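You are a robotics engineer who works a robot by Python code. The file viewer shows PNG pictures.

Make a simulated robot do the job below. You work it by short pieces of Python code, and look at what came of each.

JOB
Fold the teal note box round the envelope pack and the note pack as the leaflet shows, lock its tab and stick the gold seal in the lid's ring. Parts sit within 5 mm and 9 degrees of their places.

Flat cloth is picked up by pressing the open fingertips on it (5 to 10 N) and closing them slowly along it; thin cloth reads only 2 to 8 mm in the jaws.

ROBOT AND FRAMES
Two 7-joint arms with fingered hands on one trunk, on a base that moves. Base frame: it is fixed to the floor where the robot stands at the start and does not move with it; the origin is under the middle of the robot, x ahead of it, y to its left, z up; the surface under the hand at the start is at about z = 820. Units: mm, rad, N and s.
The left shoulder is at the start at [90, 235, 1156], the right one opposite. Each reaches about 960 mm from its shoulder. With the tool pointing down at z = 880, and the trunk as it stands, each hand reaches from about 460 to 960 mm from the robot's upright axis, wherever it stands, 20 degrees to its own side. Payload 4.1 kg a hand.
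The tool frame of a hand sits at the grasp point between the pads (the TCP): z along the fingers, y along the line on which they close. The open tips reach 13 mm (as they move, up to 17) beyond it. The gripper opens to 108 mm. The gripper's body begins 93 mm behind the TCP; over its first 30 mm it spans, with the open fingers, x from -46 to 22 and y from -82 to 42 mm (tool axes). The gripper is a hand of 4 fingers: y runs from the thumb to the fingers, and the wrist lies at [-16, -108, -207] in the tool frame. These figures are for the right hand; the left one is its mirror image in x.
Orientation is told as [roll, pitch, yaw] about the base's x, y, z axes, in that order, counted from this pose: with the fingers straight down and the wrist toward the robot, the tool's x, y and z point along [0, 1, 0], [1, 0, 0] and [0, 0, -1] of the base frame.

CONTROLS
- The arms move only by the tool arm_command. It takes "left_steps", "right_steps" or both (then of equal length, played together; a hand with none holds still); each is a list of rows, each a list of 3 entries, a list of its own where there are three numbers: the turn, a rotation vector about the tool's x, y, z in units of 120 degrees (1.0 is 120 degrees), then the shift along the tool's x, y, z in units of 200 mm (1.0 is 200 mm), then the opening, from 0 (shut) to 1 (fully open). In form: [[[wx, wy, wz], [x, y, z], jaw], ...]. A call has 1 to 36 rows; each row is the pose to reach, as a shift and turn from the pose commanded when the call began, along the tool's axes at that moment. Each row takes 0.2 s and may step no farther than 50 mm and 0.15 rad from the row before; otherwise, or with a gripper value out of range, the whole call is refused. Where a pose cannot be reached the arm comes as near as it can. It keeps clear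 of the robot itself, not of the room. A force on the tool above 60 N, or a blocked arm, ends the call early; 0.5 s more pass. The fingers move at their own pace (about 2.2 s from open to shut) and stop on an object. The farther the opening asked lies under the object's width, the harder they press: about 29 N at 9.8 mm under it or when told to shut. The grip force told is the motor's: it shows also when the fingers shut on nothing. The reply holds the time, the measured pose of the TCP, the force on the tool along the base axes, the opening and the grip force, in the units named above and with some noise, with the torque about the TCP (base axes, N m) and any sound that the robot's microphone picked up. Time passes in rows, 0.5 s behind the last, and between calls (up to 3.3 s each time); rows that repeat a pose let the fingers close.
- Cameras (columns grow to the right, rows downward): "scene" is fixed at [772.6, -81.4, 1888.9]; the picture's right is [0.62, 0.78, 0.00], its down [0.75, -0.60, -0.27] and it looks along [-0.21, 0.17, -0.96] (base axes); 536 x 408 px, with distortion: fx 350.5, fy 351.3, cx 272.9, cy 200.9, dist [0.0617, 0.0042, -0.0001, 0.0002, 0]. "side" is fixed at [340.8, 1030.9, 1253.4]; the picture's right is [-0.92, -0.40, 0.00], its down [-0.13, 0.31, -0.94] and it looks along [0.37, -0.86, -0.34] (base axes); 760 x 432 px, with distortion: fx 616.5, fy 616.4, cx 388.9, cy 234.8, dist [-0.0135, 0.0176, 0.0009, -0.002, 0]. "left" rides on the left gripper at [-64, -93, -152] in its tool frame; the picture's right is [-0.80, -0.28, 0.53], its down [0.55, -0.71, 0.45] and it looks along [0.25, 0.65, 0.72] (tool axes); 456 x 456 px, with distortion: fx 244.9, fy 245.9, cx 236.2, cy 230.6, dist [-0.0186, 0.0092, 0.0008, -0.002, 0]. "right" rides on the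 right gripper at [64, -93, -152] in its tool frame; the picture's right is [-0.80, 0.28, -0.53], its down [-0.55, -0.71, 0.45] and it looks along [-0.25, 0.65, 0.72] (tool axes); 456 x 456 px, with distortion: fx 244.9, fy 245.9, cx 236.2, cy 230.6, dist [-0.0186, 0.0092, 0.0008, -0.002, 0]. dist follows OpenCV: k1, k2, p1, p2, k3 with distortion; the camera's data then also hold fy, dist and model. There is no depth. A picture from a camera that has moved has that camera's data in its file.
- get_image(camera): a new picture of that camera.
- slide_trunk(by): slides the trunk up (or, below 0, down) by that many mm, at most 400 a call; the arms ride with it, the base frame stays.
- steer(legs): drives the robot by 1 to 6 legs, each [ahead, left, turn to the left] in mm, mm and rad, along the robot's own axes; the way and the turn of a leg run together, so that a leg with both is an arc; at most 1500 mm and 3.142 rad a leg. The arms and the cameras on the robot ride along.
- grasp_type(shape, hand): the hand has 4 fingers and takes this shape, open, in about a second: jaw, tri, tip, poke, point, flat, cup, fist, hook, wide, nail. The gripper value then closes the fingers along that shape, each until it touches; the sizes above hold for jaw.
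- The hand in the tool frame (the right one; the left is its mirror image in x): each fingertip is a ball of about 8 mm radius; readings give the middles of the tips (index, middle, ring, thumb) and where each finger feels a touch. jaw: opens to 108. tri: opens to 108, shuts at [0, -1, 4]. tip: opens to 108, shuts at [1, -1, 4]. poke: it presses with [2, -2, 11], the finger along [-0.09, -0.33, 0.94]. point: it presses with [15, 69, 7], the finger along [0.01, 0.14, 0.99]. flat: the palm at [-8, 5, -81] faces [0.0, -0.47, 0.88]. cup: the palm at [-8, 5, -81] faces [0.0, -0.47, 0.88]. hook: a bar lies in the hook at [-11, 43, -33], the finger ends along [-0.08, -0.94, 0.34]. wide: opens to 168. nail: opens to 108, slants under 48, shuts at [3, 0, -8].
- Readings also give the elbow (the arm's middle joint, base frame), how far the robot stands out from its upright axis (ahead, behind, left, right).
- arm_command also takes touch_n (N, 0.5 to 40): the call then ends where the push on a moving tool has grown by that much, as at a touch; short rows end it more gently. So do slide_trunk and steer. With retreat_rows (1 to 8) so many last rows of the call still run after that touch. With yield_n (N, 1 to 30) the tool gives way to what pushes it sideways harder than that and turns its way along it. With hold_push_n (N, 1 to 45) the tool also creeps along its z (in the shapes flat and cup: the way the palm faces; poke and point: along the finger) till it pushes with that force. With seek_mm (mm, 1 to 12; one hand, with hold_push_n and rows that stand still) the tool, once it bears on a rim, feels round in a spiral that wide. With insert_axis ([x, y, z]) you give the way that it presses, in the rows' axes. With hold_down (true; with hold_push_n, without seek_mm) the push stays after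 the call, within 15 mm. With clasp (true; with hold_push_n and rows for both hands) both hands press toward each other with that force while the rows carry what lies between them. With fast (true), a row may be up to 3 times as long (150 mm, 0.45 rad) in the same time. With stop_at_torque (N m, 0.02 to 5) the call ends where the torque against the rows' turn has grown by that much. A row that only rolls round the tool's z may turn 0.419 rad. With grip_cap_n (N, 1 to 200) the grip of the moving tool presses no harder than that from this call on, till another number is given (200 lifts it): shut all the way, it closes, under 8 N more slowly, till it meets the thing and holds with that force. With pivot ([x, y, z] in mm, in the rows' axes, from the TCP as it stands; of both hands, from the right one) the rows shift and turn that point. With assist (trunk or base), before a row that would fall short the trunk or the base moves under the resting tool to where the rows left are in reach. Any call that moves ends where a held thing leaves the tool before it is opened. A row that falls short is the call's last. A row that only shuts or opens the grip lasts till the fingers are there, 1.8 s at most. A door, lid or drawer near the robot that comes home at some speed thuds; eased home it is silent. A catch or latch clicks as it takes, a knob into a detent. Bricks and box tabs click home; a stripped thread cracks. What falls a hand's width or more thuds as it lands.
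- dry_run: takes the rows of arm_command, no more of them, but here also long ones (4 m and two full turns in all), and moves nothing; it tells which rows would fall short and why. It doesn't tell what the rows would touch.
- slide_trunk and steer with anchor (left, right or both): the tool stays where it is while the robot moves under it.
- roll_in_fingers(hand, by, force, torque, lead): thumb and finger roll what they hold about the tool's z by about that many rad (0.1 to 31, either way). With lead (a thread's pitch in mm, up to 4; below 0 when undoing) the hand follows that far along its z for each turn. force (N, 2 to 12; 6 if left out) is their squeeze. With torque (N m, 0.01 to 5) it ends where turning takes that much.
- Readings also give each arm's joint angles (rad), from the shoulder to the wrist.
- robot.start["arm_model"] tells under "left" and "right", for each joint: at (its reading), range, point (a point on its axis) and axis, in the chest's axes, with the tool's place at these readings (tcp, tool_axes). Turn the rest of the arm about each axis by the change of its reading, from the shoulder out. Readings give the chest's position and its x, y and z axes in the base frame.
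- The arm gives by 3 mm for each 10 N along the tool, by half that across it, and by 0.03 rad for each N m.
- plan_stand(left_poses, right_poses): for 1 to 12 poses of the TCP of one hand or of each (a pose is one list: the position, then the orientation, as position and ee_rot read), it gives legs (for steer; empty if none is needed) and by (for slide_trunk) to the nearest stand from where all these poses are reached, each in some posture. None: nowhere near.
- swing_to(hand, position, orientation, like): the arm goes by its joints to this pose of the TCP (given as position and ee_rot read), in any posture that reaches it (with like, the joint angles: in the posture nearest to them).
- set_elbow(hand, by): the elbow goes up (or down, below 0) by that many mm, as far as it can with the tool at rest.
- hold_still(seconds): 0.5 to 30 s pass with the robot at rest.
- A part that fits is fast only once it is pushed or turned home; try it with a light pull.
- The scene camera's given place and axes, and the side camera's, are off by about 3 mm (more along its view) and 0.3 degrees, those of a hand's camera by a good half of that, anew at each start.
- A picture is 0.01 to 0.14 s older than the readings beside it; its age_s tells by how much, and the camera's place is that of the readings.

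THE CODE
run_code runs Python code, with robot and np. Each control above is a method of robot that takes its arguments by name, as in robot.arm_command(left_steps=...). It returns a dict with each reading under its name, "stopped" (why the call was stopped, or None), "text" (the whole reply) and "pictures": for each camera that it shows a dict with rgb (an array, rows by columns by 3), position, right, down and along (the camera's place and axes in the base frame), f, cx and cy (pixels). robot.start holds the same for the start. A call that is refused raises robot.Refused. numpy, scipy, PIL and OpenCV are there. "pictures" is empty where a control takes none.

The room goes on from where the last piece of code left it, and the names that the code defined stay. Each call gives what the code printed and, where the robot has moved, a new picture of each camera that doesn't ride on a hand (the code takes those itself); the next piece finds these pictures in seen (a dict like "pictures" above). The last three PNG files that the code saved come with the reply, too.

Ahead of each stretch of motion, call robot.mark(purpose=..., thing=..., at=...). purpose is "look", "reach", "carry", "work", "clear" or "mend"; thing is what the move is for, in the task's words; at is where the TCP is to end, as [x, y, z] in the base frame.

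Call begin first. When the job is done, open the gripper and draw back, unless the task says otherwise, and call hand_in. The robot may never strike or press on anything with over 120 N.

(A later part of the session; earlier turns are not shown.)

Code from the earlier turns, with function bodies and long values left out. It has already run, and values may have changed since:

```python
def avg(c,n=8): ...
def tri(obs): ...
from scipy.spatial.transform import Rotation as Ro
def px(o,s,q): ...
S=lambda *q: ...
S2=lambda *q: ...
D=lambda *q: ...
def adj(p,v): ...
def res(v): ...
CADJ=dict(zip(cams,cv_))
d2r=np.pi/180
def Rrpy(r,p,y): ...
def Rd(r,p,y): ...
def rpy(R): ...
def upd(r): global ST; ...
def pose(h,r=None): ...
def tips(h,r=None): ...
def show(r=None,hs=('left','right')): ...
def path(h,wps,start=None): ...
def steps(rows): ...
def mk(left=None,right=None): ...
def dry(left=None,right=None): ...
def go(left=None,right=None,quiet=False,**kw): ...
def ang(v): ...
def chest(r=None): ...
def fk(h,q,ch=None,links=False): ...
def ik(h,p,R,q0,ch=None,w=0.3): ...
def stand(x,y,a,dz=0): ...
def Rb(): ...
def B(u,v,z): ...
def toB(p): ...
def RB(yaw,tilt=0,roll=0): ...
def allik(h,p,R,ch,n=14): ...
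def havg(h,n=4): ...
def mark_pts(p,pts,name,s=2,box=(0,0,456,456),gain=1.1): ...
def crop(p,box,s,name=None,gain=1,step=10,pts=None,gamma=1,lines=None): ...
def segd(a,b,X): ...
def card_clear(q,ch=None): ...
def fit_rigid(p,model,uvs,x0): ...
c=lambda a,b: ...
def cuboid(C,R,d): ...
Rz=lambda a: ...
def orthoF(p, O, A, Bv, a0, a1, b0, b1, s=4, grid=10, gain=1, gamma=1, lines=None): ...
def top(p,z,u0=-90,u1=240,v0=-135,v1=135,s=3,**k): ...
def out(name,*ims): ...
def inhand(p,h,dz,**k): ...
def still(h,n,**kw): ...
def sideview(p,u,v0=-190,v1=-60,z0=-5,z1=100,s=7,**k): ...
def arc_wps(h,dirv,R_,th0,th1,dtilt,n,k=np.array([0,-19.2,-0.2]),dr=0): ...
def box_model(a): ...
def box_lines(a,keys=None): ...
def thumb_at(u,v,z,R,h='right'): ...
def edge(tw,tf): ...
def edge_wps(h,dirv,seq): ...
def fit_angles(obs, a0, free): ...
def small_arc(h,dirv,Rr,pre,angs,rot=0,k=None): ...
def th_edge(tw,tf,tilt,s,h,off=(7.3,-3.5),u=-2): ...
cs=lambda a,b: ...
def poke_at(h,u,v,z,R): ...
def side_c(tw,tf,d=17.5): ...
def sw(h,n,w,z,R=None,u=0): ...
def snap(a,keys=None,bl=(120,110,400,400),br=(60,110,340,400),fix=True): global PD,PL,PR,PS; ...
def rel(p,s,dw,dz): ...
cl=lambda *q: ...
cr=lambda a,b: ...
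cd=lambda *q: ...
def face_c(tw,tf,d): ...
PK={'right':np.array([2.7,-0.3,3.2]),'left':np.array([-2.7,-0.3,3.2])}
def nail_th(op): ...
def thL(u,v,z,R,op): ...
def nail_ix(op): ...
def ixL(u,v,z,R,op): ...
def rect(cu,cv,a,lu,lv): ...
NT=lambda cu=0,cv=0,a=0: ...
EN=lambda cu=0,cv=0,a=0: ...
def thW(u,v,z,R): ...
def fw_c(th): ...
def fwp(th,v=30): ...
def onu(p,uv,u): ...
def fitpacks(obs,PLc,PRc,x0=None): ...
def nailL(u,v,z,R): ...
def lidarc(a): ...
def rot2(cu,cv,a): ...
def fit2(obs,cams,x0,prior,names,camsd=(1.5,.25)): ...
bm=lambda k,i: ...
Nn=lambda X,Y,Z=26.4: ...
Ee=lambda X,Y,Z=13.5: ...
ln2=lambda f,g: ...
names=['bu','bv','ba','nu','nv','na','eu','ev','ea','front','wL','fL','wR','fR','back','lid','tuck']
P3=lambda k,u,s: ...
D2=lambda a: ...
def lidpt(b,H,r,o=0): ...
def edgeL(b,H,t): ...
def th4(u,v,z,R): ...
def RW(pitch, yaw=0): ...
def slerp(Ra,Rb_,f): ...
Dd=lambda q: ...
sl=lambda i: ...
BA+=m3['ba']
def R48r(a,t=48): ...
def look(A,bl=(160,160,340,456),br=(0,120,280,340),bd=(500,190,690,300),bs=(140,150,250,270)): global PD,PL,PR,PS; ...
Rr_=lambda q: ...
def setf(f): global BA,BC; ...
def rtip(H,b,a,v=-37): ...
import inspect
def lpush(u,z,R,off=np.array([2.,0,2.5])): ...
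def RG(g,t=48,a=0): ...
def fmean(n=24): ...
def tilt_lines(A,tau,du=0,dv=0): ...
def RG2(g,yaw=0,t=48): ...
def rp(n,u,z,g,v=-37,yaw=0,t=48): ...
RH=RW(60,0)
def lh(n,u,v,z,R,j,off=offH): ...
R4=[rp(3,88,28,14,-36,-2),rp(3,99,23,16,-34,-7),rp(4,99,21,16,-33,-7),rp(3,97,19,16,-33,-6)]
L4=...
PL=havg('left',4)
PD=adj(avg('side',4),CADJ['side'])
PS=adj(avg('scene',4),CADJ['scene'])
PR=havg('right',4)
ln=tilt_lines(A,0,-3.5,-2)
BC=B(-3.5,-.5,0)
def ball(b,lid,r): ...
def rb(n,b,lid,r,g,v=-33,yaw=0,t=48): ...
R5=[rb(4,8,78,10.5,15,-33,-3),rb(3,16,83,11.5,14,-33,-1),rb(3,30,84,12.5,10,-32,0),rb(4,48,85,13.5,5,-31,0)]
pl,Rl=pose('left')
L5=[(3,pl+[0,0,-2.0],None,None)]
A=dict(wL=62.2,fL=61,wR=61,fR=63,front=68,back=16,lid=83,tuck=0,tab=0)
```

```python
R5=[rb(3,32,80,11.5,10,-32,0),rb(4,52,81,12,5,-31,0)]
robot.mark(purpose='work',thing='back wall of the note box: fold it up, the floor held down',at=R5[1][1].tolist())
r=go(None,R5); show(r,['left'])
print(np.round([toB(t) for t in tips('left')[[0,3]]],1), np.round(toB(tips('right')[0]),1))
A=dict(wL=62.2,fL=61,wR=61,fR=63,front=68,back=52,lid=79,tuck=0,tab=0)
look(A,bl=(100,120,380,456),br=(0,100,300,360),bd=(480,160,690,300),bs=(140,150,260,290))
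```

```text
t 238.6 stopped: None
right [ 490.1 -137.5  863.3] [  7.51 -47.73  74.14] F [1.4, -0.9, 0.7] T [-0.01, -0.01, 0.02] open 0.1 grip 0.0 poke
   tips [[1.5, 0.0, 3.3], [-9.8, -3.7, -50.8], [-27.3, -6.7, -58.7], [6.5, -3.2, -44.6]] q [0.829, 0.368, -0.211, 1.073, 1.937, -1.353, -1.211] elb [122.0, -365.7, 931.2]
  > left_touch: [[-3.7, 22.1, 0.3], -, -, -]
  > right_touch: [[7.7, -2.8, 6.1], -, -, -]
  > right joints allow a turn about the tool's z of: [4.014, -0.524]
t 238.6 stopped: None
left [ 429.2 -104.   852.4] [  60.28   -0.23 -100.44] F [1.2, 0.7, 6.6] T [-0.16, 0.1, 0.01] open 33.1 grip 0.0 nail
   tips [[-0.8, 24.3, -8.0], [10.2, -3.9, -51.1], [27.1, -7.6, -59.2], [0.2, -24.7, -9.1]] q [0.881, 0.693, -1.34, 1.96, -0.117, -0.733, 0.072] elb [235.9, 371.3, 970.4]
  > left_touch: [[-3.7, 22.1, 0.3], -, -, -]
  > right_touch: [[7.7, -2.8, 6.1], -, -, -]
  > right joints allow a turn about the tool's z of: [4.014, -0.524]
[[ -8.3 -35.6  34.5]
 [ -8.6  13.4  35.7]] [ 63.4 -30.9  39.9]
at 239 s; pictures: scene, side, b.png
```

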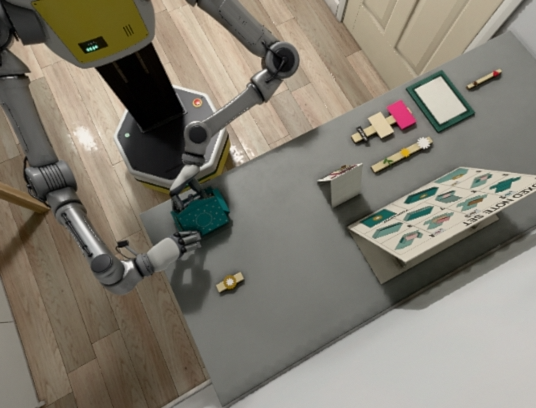

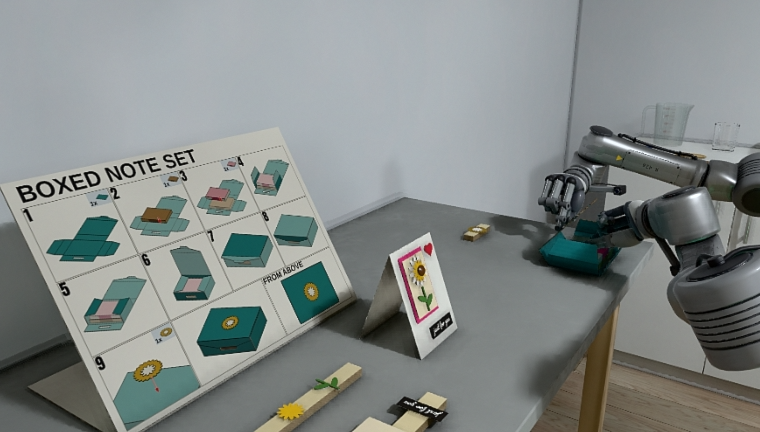

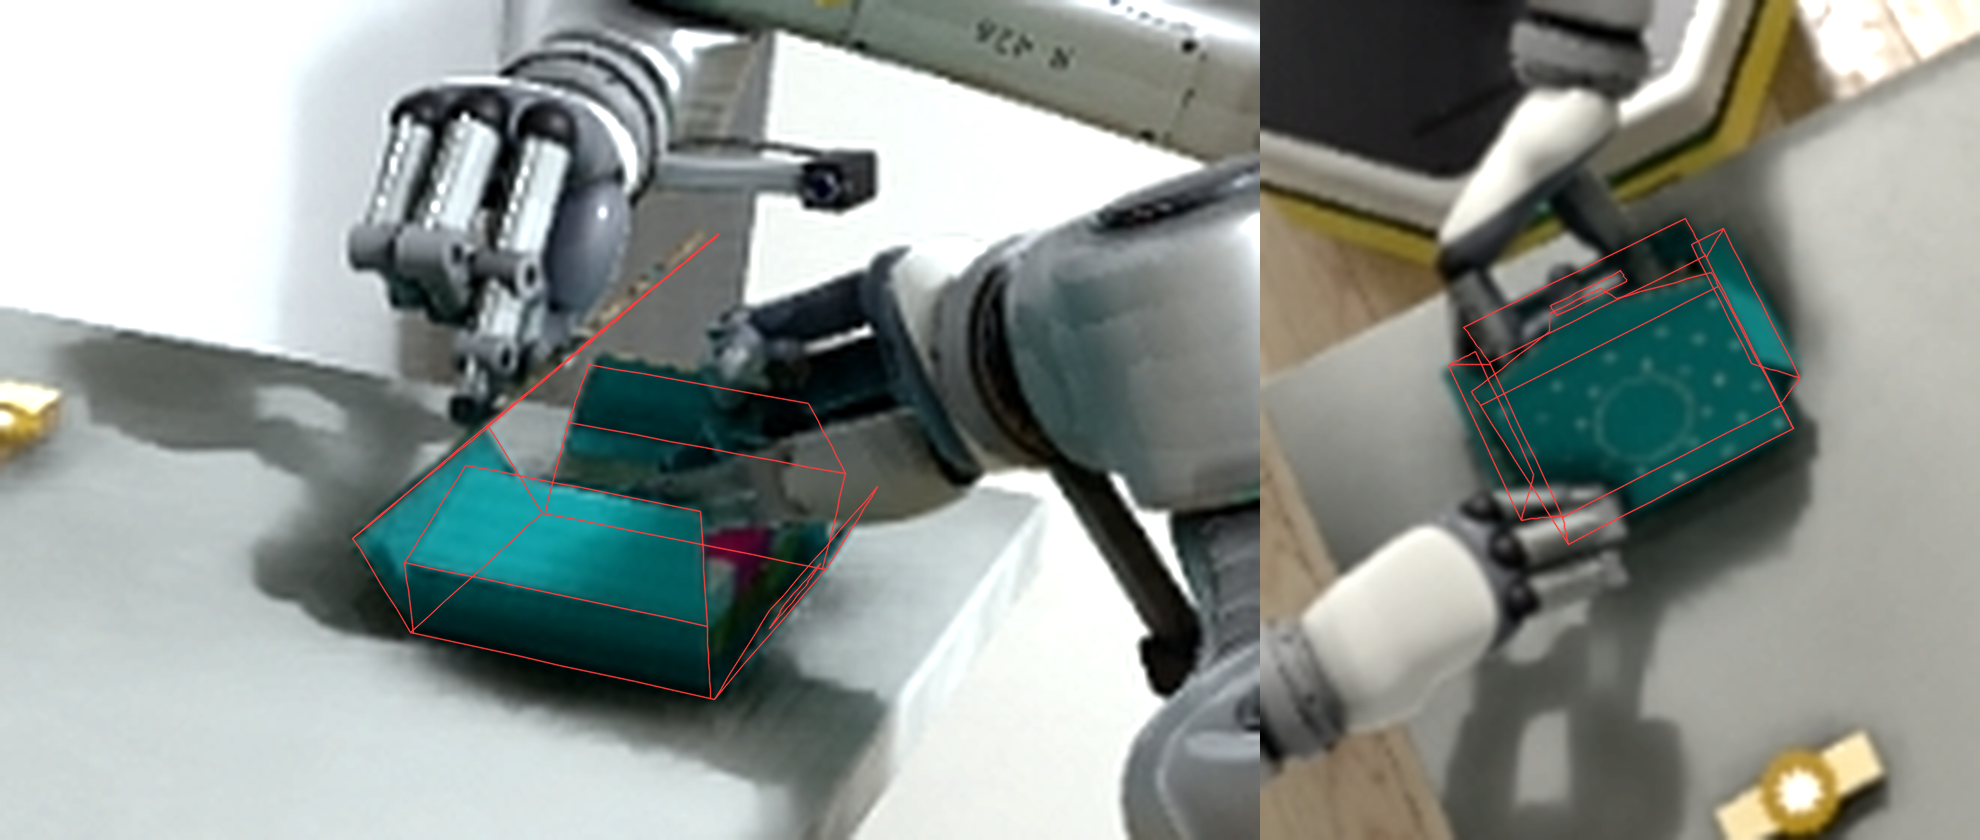

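```python
def RWr(p,yaw,roll): return Ro.from_rotvec(Rb()@np.array([1.,0,0])*roll*d2r).as_matrix()@RW(p,yaw)
RS=RWr(60,1.0,-2); offS=np.array([2.9,0,3.15])
print('tips',[np.round((RS@(np.array(t)-offS))@Rb(),1) for t in ([1.3,44,3.7],[4.5,-44.4,2.6])])
L6=[(3,pl+[0,0,1],None,None),lh(2,-12,-10,47,RH,.3),lh(3,-45,-8,52,RH,.3),lh(3,-74,-3,42,RS,.5,np.array([2,0,1])),lh(3,-70,0,15,RS,.67,offS),lh(3,-59,0,9,RS,.67,offS)]
R6=[rp(4,86,33,13,-32,-3),rp(3,92,33,15,-32,-5)]
dry(L6,R6)
robot.mark(purpose='reach',thing='front wall of the note box: stop and fold it up',at=L6[-1][1].tolist())
r=go(L6,R6)
print(np.round([toB(t) for t in tips('left')[[0,3]]],1), np.round(toB(tips('right')[0]),1))
A=dict(wL=62.2,fL=61,wR=61,fR=63,front=68,back=32,lid=65,tuck=0,tab=0)
look(A,bl=(120,160,360,456),br=(20,110,300,350),bd=(480,160,690,300),bs=(140,150,260,290))
```

```text
tips [array([  0.4, -44. ,  -0.1]), array([-0.5, 44.4,  0.1])]
{'left_steps': (17, array([15.88,  0.02])), 'right_steps': (17, array([7.63, 0.04]))}
every row is in reach
left fingertips at the last pose, as now bent (base frame): [[359.0, -103.0, 830.0], [332.0, -69.0, 860.0], [335.0, -65.0, 878.0], [366.0, -54.0, 830.0]]
right fingertips at the last pose, as now bent (base frame): [[519.0, -141.0, 855.0], [526.0, -187.0, 885.0], [542.0, -200.0, 883.0], [513.0, -178.0, 885.0]]
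t 242.5 stopped: None
left [369.9 -81.  826.6] [ 59.82  -2.01 -99.47] F [-1.9, 1.7, 2.7] T [-0.02, -0.01, -0.03] open 73.3 grip 0.1 nail
   tips [[0.3, 44.2, 3.3], [10.2, -3.9, -51.1], [27.1, -7.6, -59.2], [4.7, -44.5, 3.1]] q [0.738, 0.712, -1.354, 2.08, -0.272, -0.81, 0.106] elb [196.3, 393.0, 935.0]
right [ 521.7 -143.5  855.9] [ 21.49 -45.84  59.07] F [0.6, 0.0, 0.7] T [0.01, 0.04, 0.04] open 0.1 grip 0.1 poke
   tips [[2.8, 0.7, 4.0], [-9.8, -3.7, -50.8], [-27.3, -6.7, -58.7], [6.5, -3.2, -44.6]] q [0.916, 0.339, -0.197, 0.86, 1.929, -1.337, -1.145] elb [145.2, -348.0, 957.1]
  > left_touch: [[-3.3, 47.7, 10.7], -, -, [3.0, -48.0, 10.1]]
  > left joints allow a turn about the tool's z of: [2.967, -1.745]
  > right joints allow a turn about the tool's z of: [3.316, -0.175]
[[-59.7 -43.5   5.4]
 [-58.9  45.3   6.2]] [ 94.3 -29.9  33.2]
at 242 s; pictures: scene, side, a.png, b.png
```

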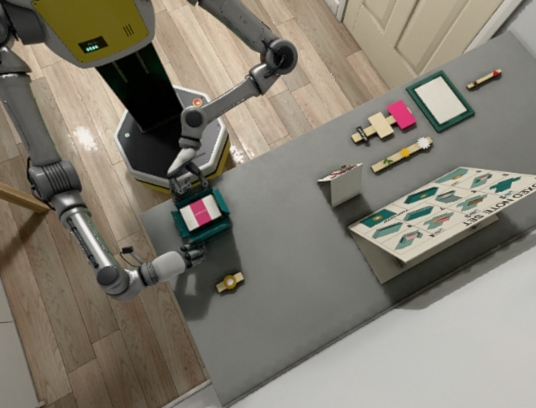

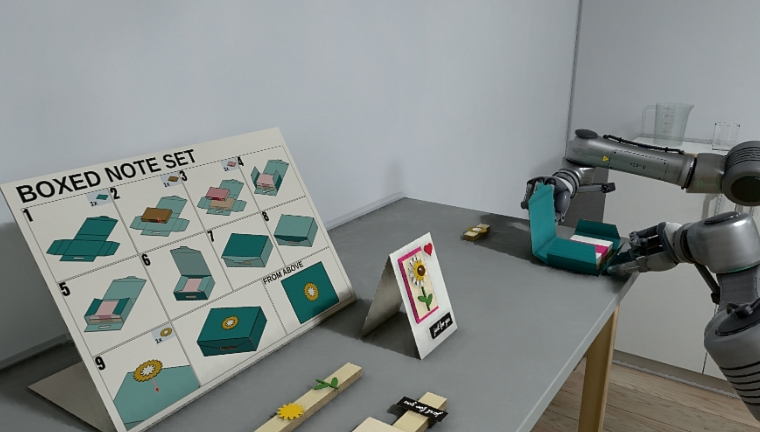

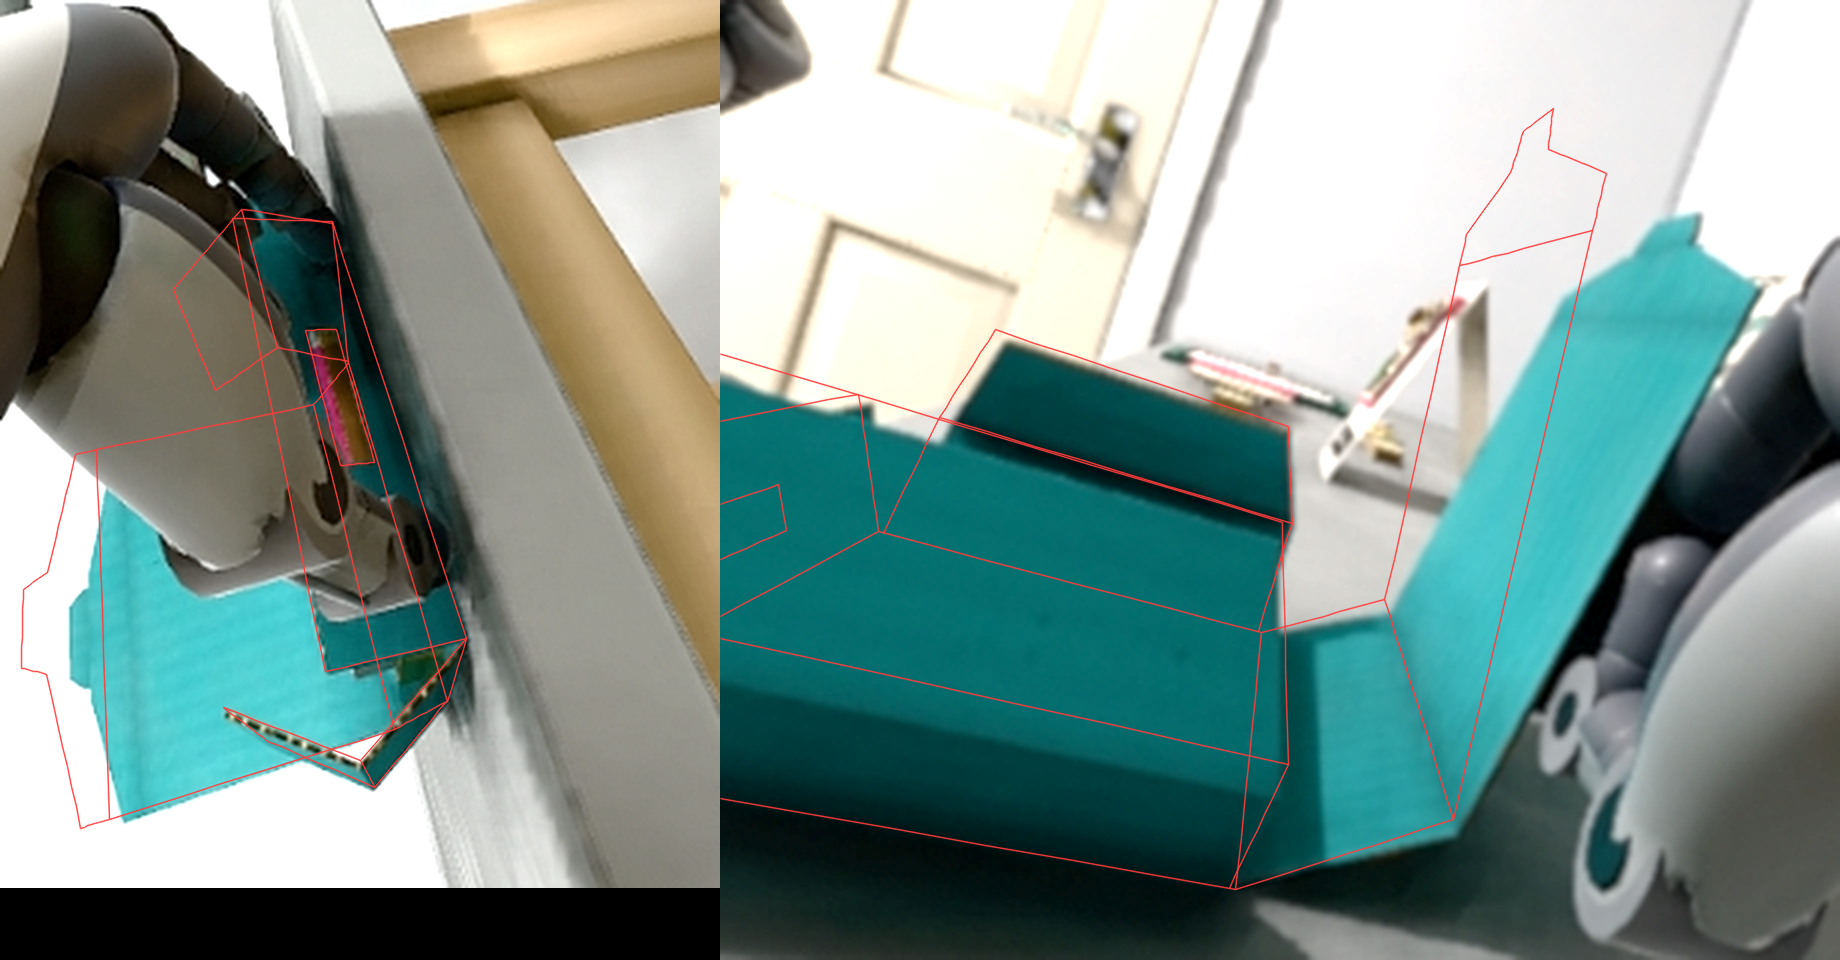

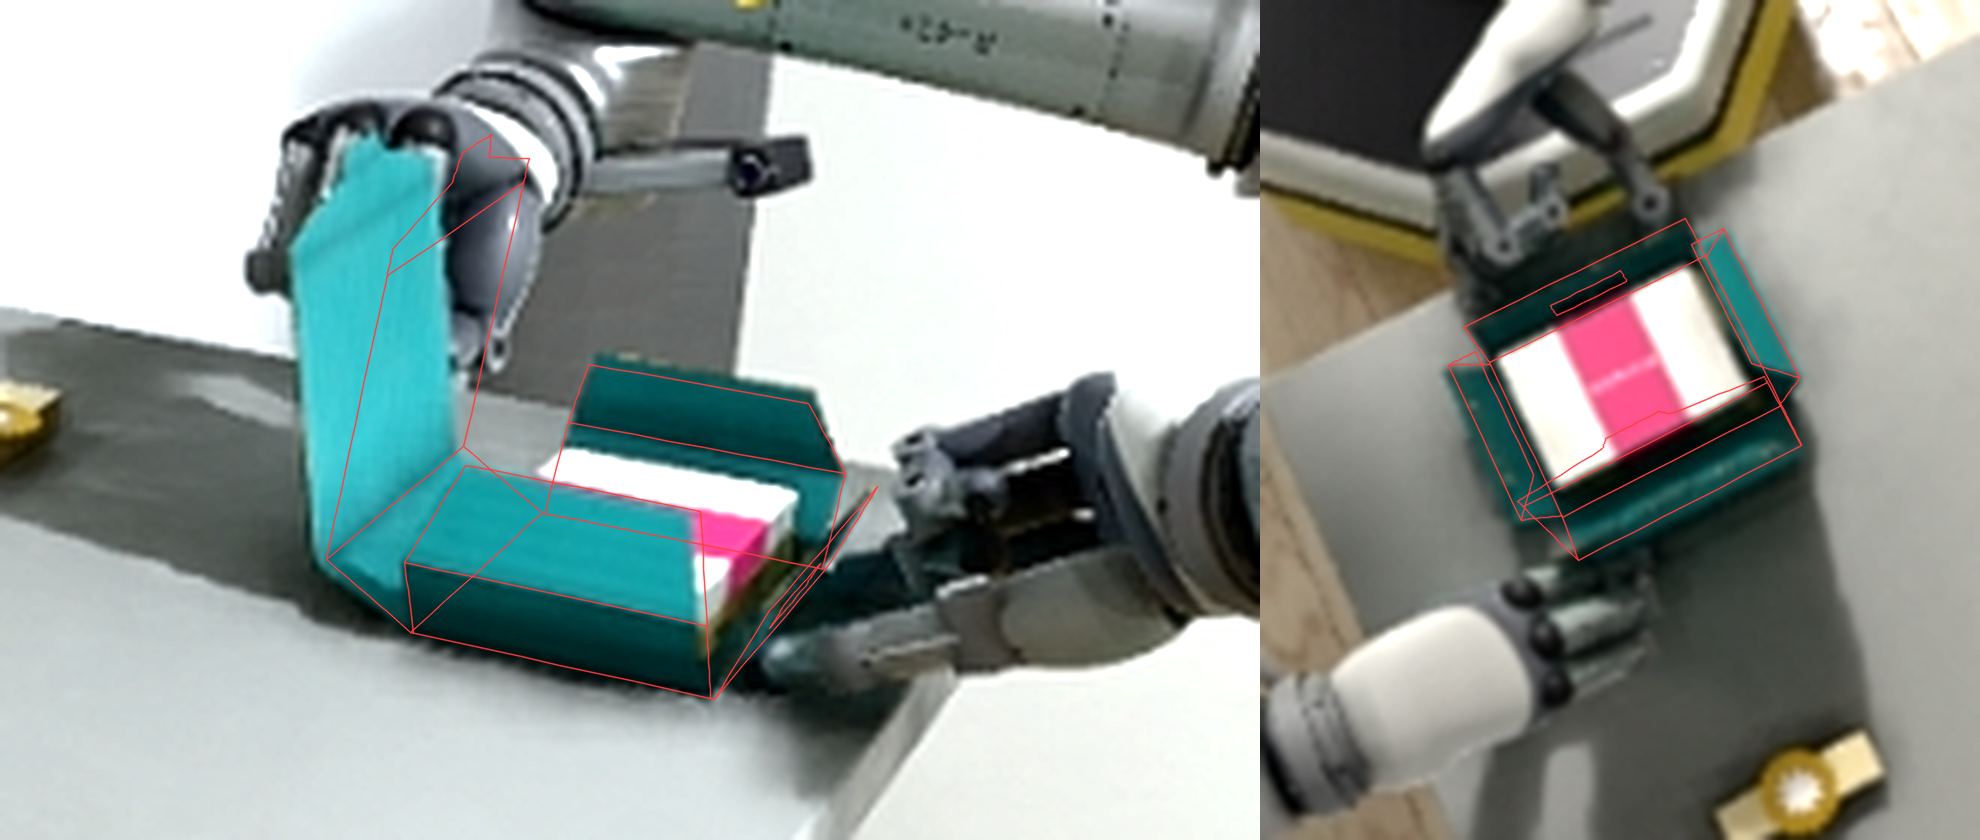

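```python
out('a.png',crop(PR,(0,150,300,350),6,None,2.0,10,gamma=.8))
out('b.png',crop(PD,(520,175,635,285),8,None,2.0,10,gamma=.85),crop(PS,(165,180,240,255),12,None,1.7,10,gamma=.8))
out('c.png',crop(PL,(130,220,290,440),6,None,1.8,10,gamma=.8))
```

```text
at 242 s; pictures: a.png, b.png, c.png
```

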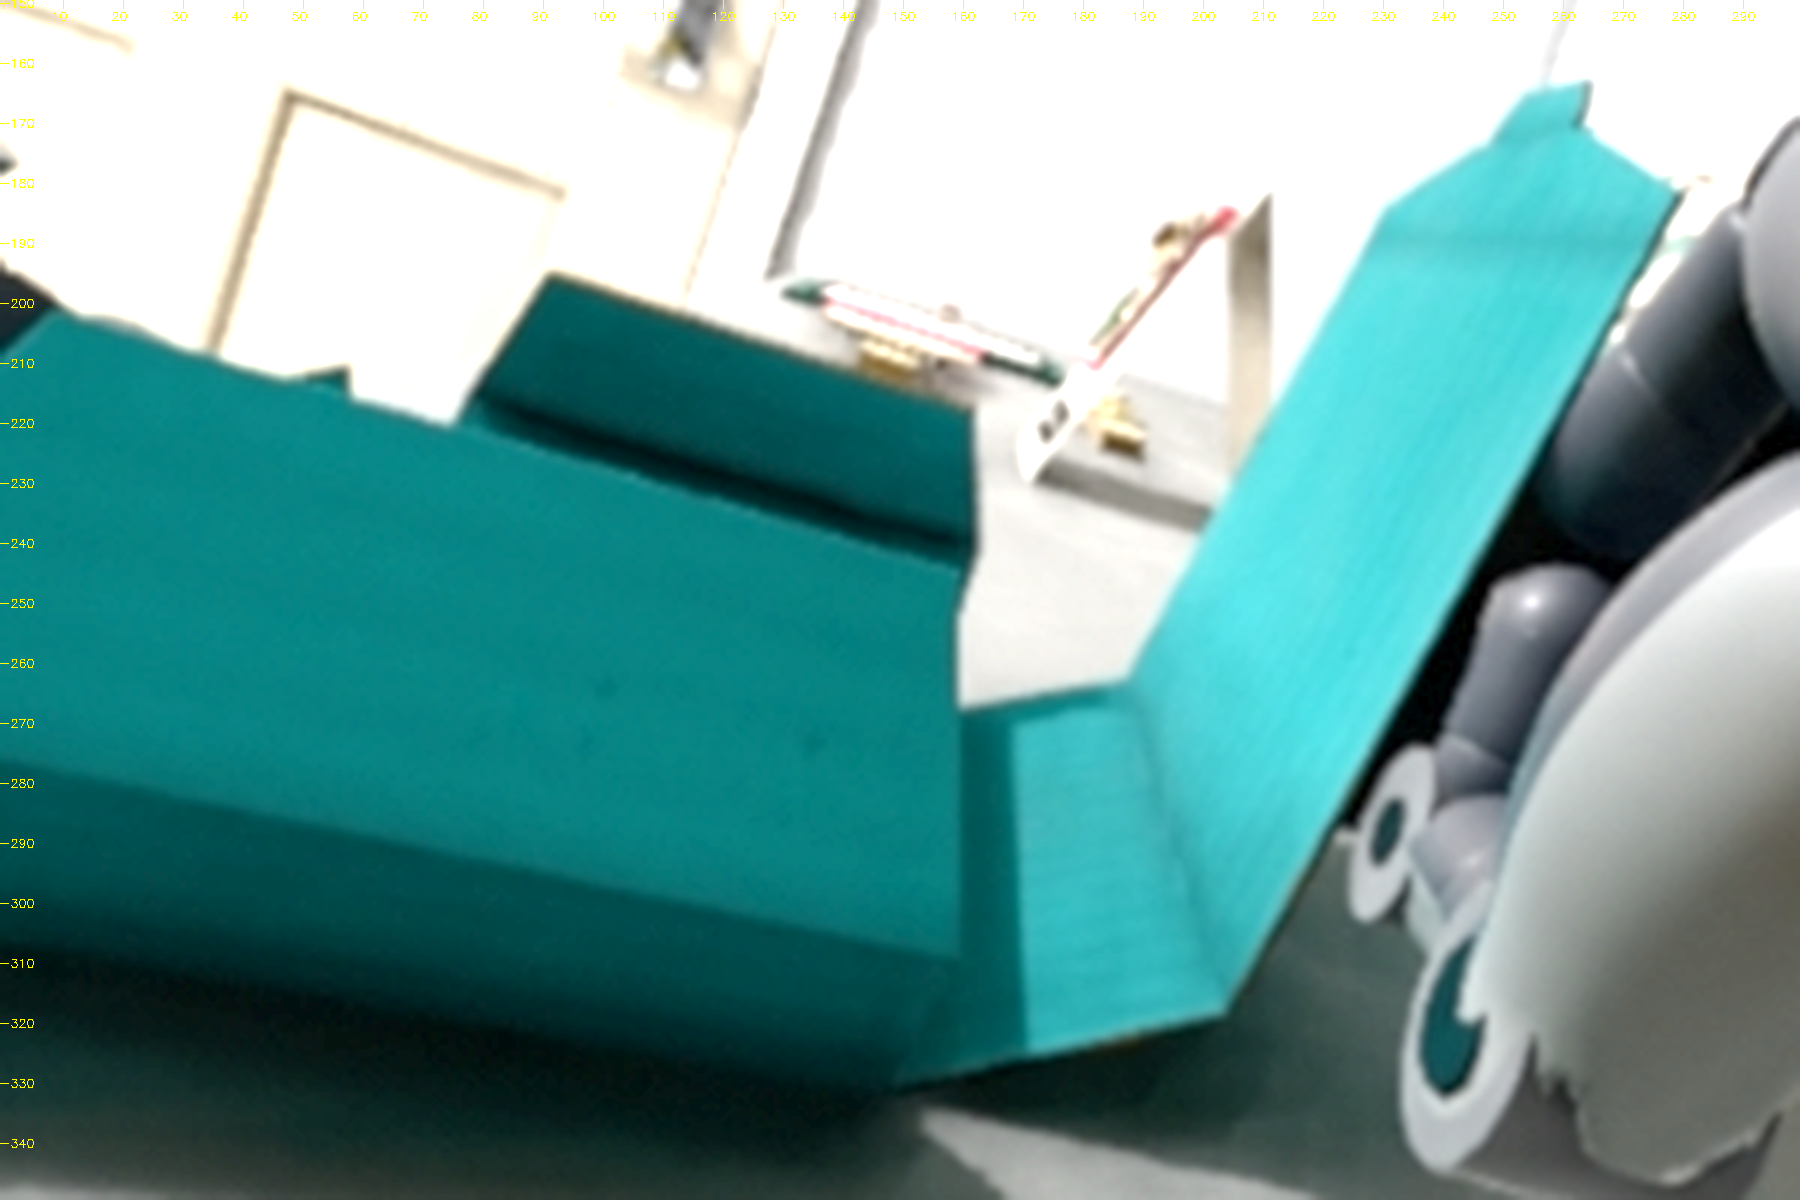

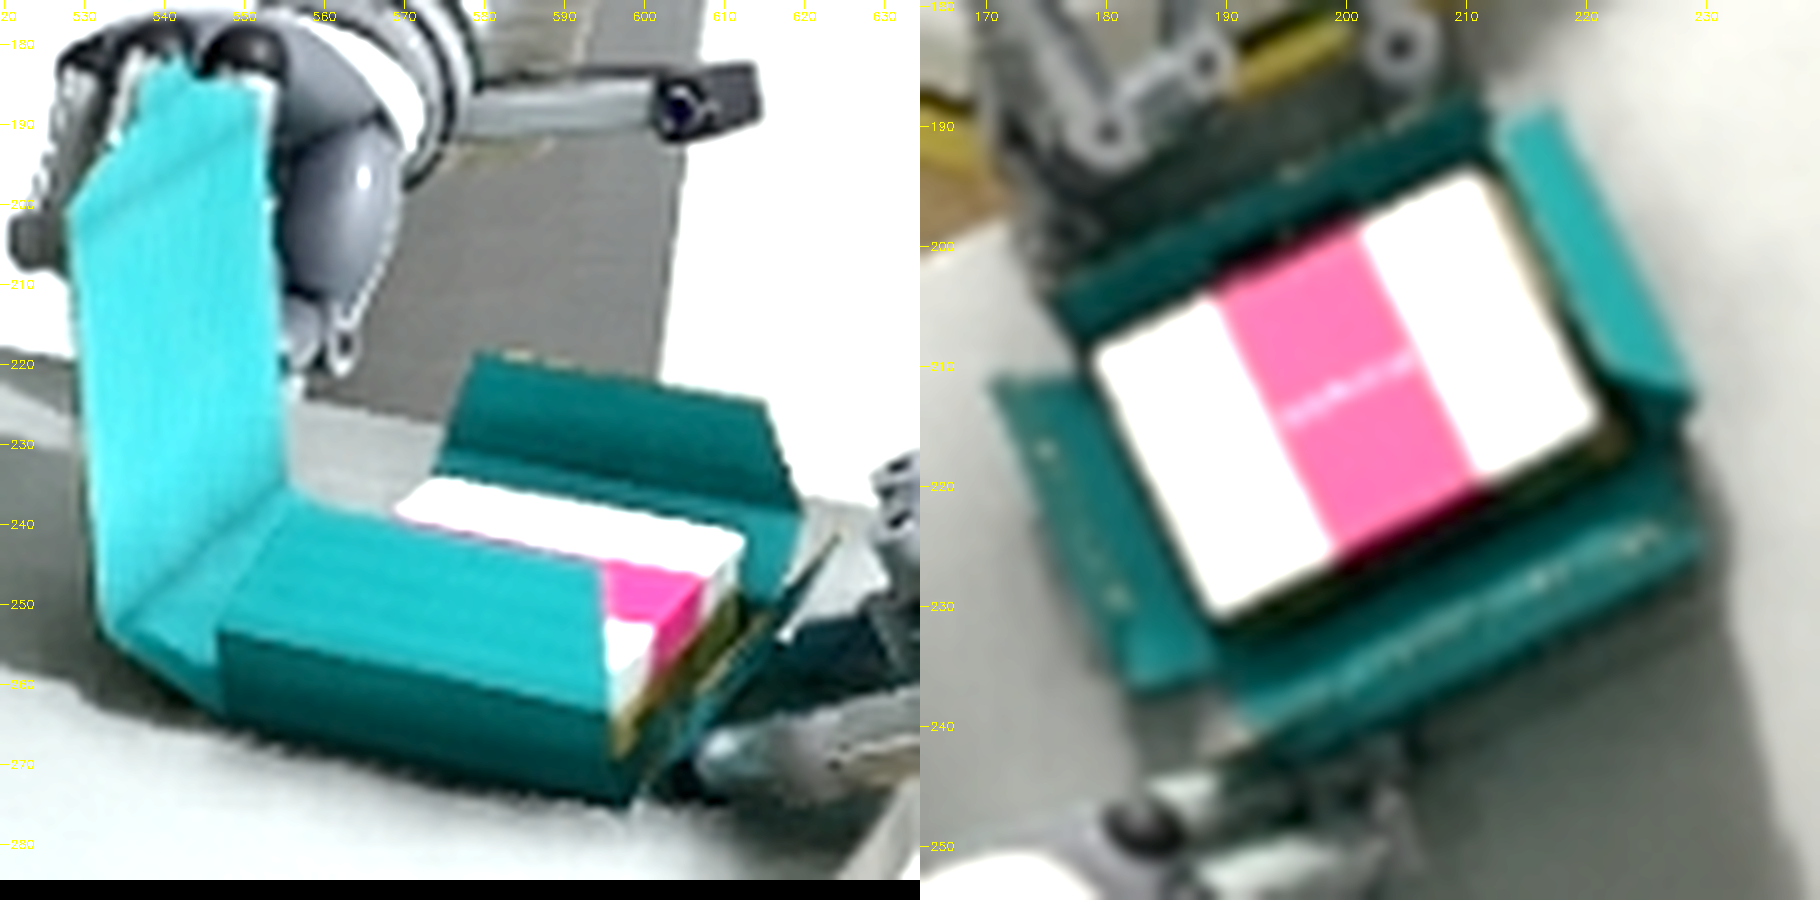

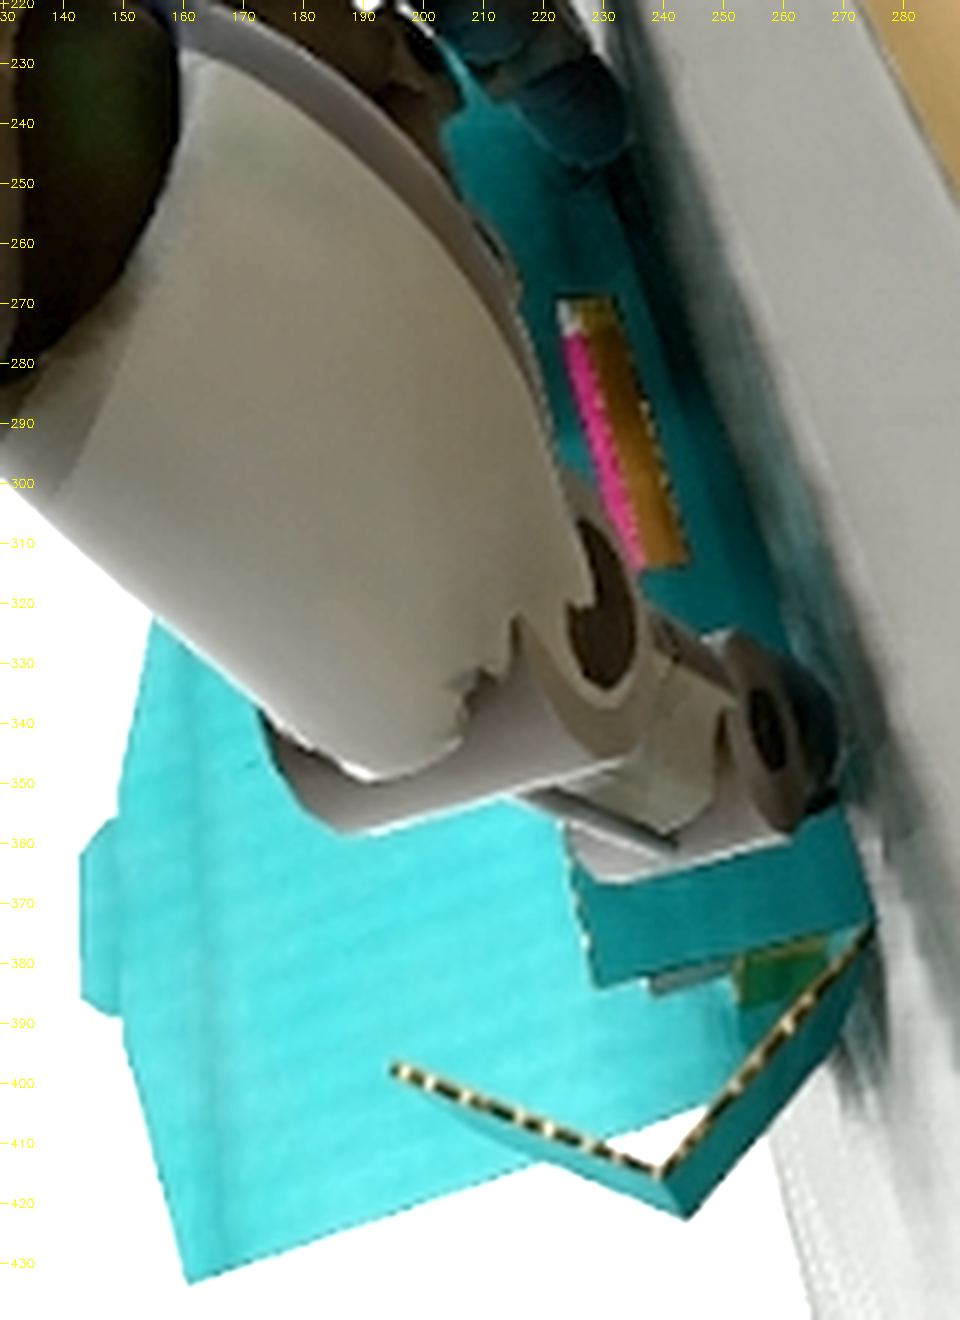

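```python
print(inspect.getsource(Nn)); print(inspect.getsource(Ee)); print(NT,EN)
pR=lambda q:px((0,150),6,q); pD=lambda q:px((520,175),8,q); pS=lambda q:px((165,180),12,(q[0]-920,q[1])); pL=lambda q:px((130,220),6,q)
obs=[('R',pR((550,272)),bm('fL',2)),('R',pR((973,407)),bm('fL',1)),('R',pR((978,548)),bm('wL',1)),('R',pR((955,570)),bm('fR',1)),('R',pR((960,955)),bm('wR',1)),('R',pR((895,1088)),bm('floor',1)),
('R',pR((1228,1017)),bm('back',2)),('R',pR((1130,682)),bm('back',1)),('R',pR((1682,195)),bm('tuck',6)),('R',pR((1385,208)),bm('tuck',1)),('R',pR((55,312)),bm('fR',2)),('R',pR((349,366)),bm('front',1)),
('L',pL((392,1069)),bm('fL',2)),('L',pL((661,1174)),bm('wL',2)),('L',pL((688,1220)),bm('wL',1)),('L',pL((875,922)),bm('floor',3)),('L',pL((594,989)),bm('front',1)),('L',pL((188,1283)),bm('tuck',1)),('L',pL((690,566)),sl(0)),('L',pL((616,294)),sl(3)),('L',pL((557,299)),sl(2)),
('D',pD((475,353)),bm('fR',1)),('D',pD((766,401)),bm('fR',2)),('D',pD((803,512)),bm('wR',2)),('D',pD((218,628)),bm('wL',1)),('D',pD((610,712)),bm('wL',2)),('D',pD((626,805)),bm('floor',3)),('D',pD((598,562)),bm('fL',2)),('D',pD((103,634)),bm('back',1)),('D',pD((840,533)),bm('front',2)),('D',pD((68,205)),bm('tuck',1)),
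('S',pS((990,383)),bm('wR',2)),('S',pS((1135,697)),bm('wR',1)),('S',pS((1556,105)),bm('wL',2)),('S',pS((1697,402)),bm('wL',1)),('S',pS((1478,95)),bm('front',1)),('S',pS((1050,298)),bm('front',2)),('S',pS((1703,552)),bm('back',1))]
x0=np.array([0,0,0,0,-1.6,0,1.3,0,0,68,62,61,61,62,25,56,0.]); pr=np.array([5,5,3,3,3,3,3,3,3,8,8,8,8,8,10,10,10.])
m=fit2(obs,{'R':PR,'L':PL,'D':PD,'S':PS},x0,pr,names)
o=box_model(m); print(o['fL'][1],o['fR'][1])
```

```text
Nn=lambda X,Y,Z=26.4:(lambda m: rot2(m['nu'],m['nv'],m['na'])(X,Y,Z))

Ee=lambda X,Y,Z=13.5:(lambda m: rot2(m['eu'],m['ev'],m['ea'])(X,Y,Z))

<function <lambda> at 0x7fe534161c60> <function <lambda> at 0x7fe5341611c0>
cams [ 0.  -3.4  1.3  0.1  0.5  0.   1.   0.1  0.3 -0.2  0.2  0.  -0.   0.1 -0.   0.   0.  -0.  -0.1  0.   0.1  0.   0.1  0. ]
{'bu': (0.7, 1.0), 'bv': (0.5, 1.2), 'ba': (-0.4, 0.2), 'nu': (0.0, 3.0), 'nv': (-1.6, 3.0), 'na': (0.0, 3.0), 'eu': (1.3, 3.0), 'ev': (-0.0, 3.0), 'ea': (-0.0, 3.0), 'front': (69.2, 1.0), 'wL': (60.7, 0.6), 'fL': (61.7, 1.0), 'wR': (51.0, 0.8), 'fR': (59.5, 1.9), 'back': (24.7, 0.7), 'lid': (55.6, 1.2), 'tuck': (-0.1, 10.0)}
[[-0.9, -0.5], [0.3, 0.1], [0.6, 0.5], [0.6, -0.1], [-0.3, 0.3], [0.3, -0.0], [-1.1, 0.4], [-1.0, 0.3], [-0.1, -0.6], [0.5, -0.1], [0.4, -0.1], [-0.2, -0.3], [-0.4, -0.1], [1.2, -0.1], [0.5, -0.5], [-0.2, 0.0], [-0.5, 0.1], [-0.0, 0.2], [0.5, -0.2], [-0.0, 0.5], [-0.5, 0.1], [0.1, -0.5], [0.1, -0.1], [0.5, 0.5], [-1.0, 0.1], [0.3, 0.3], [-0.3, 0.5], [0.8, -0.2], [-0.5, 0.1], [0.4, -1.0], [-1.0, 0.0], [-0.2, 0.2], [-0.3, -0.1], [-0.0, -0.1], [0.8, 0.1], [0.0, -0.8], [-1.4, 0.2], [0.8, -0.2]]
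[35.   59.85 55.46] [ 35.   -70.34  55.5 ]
at 242 s; pictures: none, as the robot has not moved
```

```python
BC=B(0.7,.3,0); BA-=.4; BCb=BC.copy(); BCa=BC.copy(); BAa=BAb=BA
TH1=np.array([7.3,-61.1,1.7]); IX1=np.array([-.5,61.2,3.2])
RC=Ro.from_euler('z',-15*d2r).as_matrix()@RWr(60,0,-3)
def lt(n,u,v,z,R,j=1.): return (n,B(u,v,z)-R@TH1,R,j)
print('index',np.round(toB(lt(1,-28,76,8.5,RC)[1]+RC@IX1),1))
L7=[lh(2,-64,2,10,RS,.75,offS),lt(4,-64,82,11,slerp(RS,RC,.4)),lt(4,-38,84,9.5,RC),lt(3,-28,76,8.5,RC)]
R7=[rp(3,97,36,13,-62,-5),rp(3,75,36,8,-108,-3),rp(4,-5,26,0,-112,0),rp(3,-32,20,0,-97,0)]
R8=[rp(3,-32,23,0,-82),rp(2,-32,26,0,-72),rp(3,-32,27.5,0,-64)]
dry(L7,R7+R8)
```

```text
index [-62.2 -41.7   7.4]
{'left_steps': (21, array([6.72, 0.06])), 'right_steps': (21, array([23.33,  0.05]))}
every row is in reach
left fingertips at the last pose, as now bent (base frame): [[373.0, -107.0, 828.0], [355.0, -43.0, 861.0], [359.0, -40.0, 879.0], [412.0, -27.0, 828.0]]
right fingertips at the last pose, as now bent (base frame): [[389.0, -149.0, 850.0], [392.0, -194.0, 883.0], [408.0, -206.0, 886.0], [379.0, -186.0, 879.0]]
at 242 s; pictures: scene, side
```

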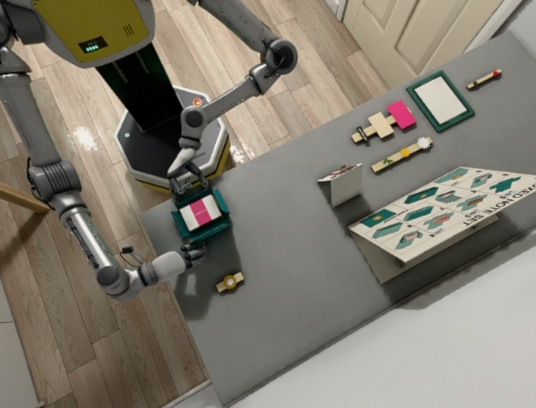

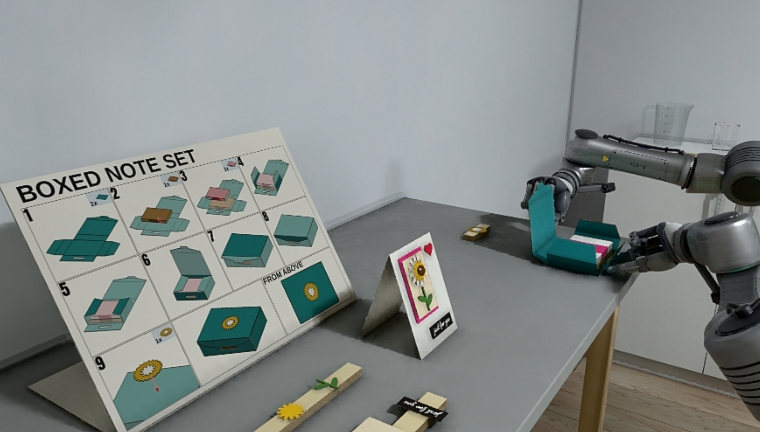

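```python
RC=Ro.from_euler('z',-13.5*d2r).as_matrix()@RWr(60,0,-3.3)
L7=[lh(2,-64,2,10,RS,.75,offS),lt(4,-64,82,11,slerp(RS,RC,.4)),lt(4,-38,84,9.5,RC),lt(3,-28,76,8.7,RC)]
robot.mark(purpose='mend',thing='right side wall of the note box: crease it in again',at=R8[1][1].tolist())
r=go(L7,R7+R8[:2])
print(np.round([toB(t) for t in tips('left')[[0,3]]],1), np.round(toB(tips('right')[0]),1))
A=dict(wL=68,fL=61,wR=84,fR=60,front=69,back=21,lid=50,tuck=0,tab=0)
look(A,bl=(100,160,340,456),br=(60,130,400,400),bd=(480,160,690,300),bs=(140,150,260,290))
```

```text
t 247.3 stopped: None
left [389.7 -66.  827.7] [  59.99   -3.09 -113.9 ] F [0.0, -0.2, 1.0] T [0.02, 0.0, 0.01] open 106.0 grip 0.3 nail
   tips [[-0.7, 60.5, 3.8], [10.2, -3.9, -51.1], [27.1, -7.6, -59.2], [8.3, -62.3, 1.7]] q [0.789, 0.859, -1.353, 1.995, -0.188, -0.365, 0.054] elb [204.1, 434.1, 979.6]
right [ 388.7 -160.4  850.5] [  0.4  -48.01  79.24] F [0.1, 0.1, -0.1] T [-0.04, 0.05, 0.02] open 0.1 grip 0.0 poke
   tips [[3.4, -1.6, 3.5], [-9.8, -3.7, -50.8], [-27.3, -6.7, -58.7], [5.9, -4.2, -43.9]] q [0.522, 0.487, -0.201, 1.567, 1.951, -1.265, -1.134] elb [20.7, -415.1, 867.4]
  > left joints allow a turn about the tool's z of: [2.269, -1.396]
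  > right joints allow a turn about the tool's z of: [3.491, -2.269]
[[-58.3 -41.2   7.2]
 [-27.6  78.    9.4]] [-34.2 -73.1  25.7]
at 247 s; pictures: scene, side, b.png
```

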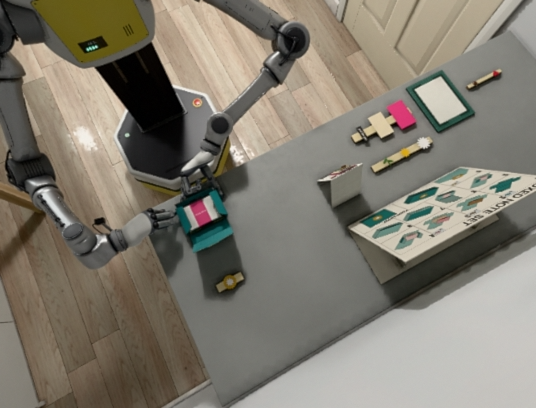

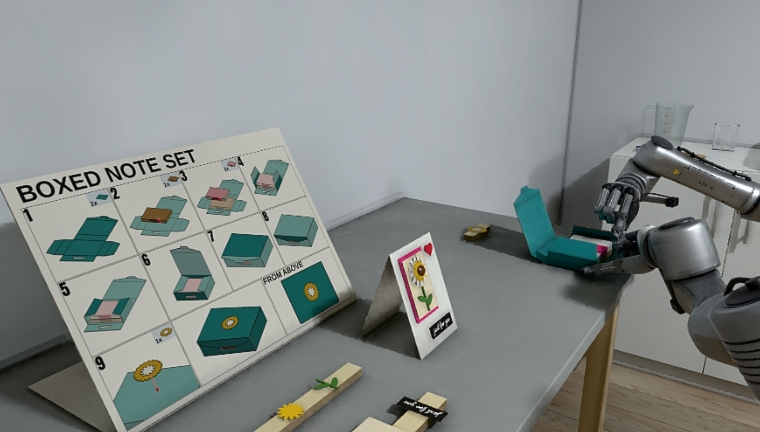

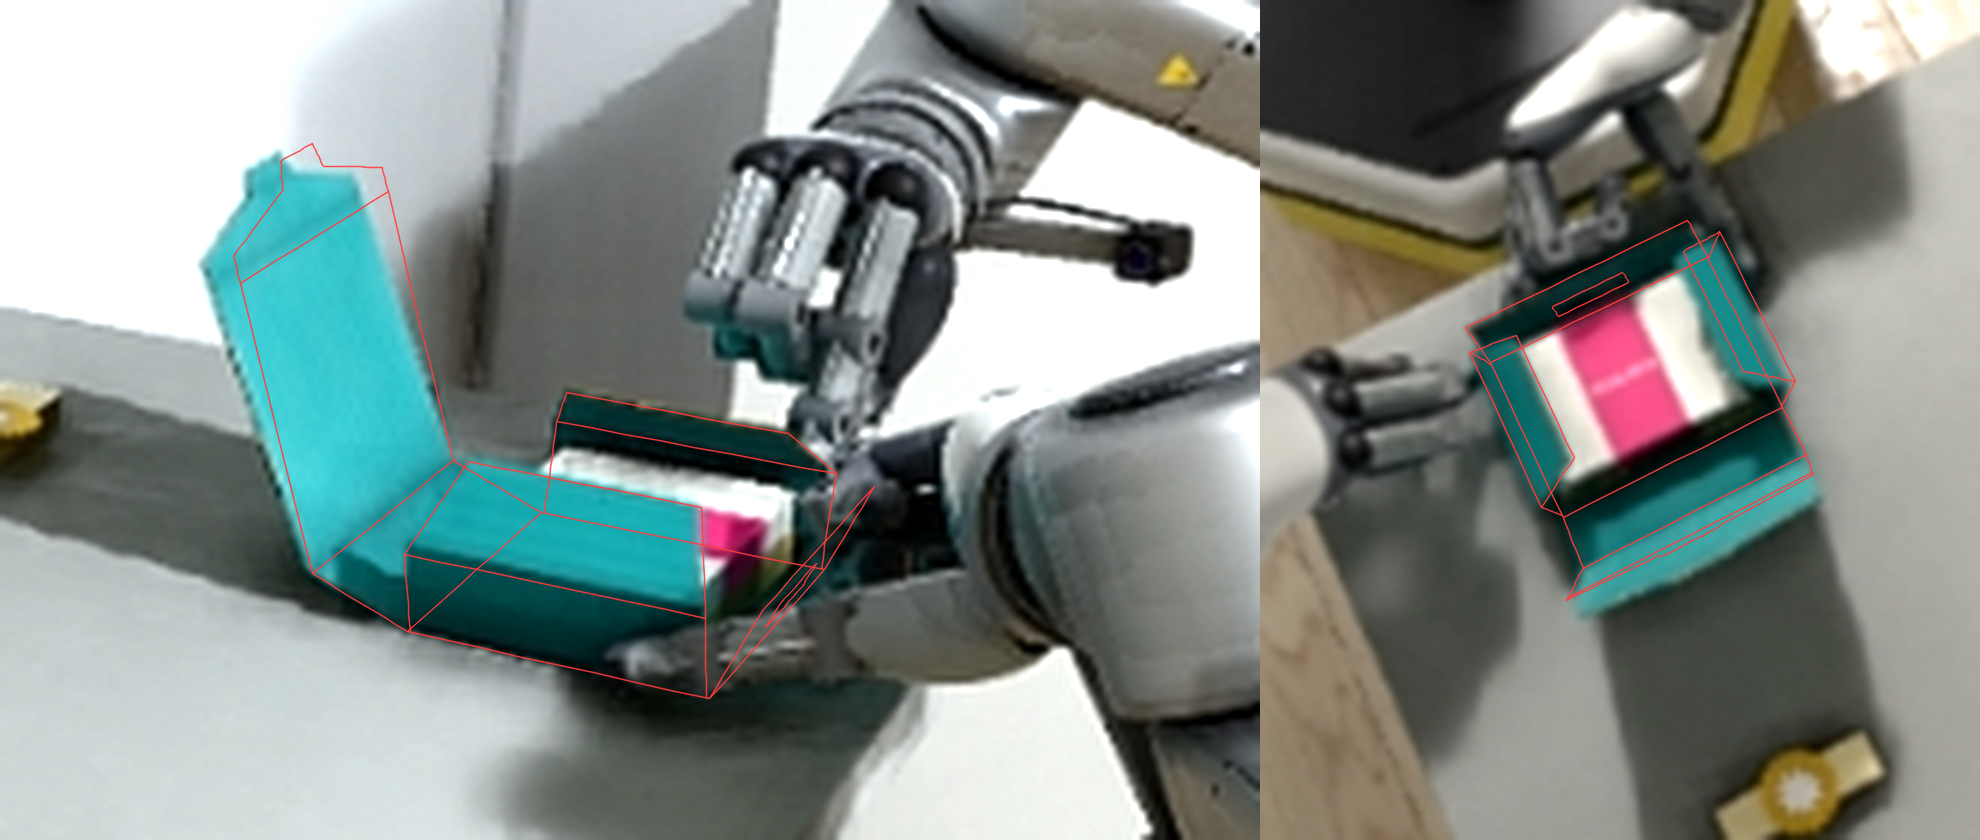

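```python
A=dict(wL=74,fL=61,wR=84,fR=60,front=69,back=20,lid=46,tuck=0,tab=0); ln=box_lines(A)
out('a.png',crop(PL,(100,140,340,420),4,None,1.6,20,gamma=.85,lines=ln),crop(PR,(110,170,350,400),4,None,1.7,20,gamma=.85,lines=ln))
```

```text
at 247 s; pictures: a.png
```

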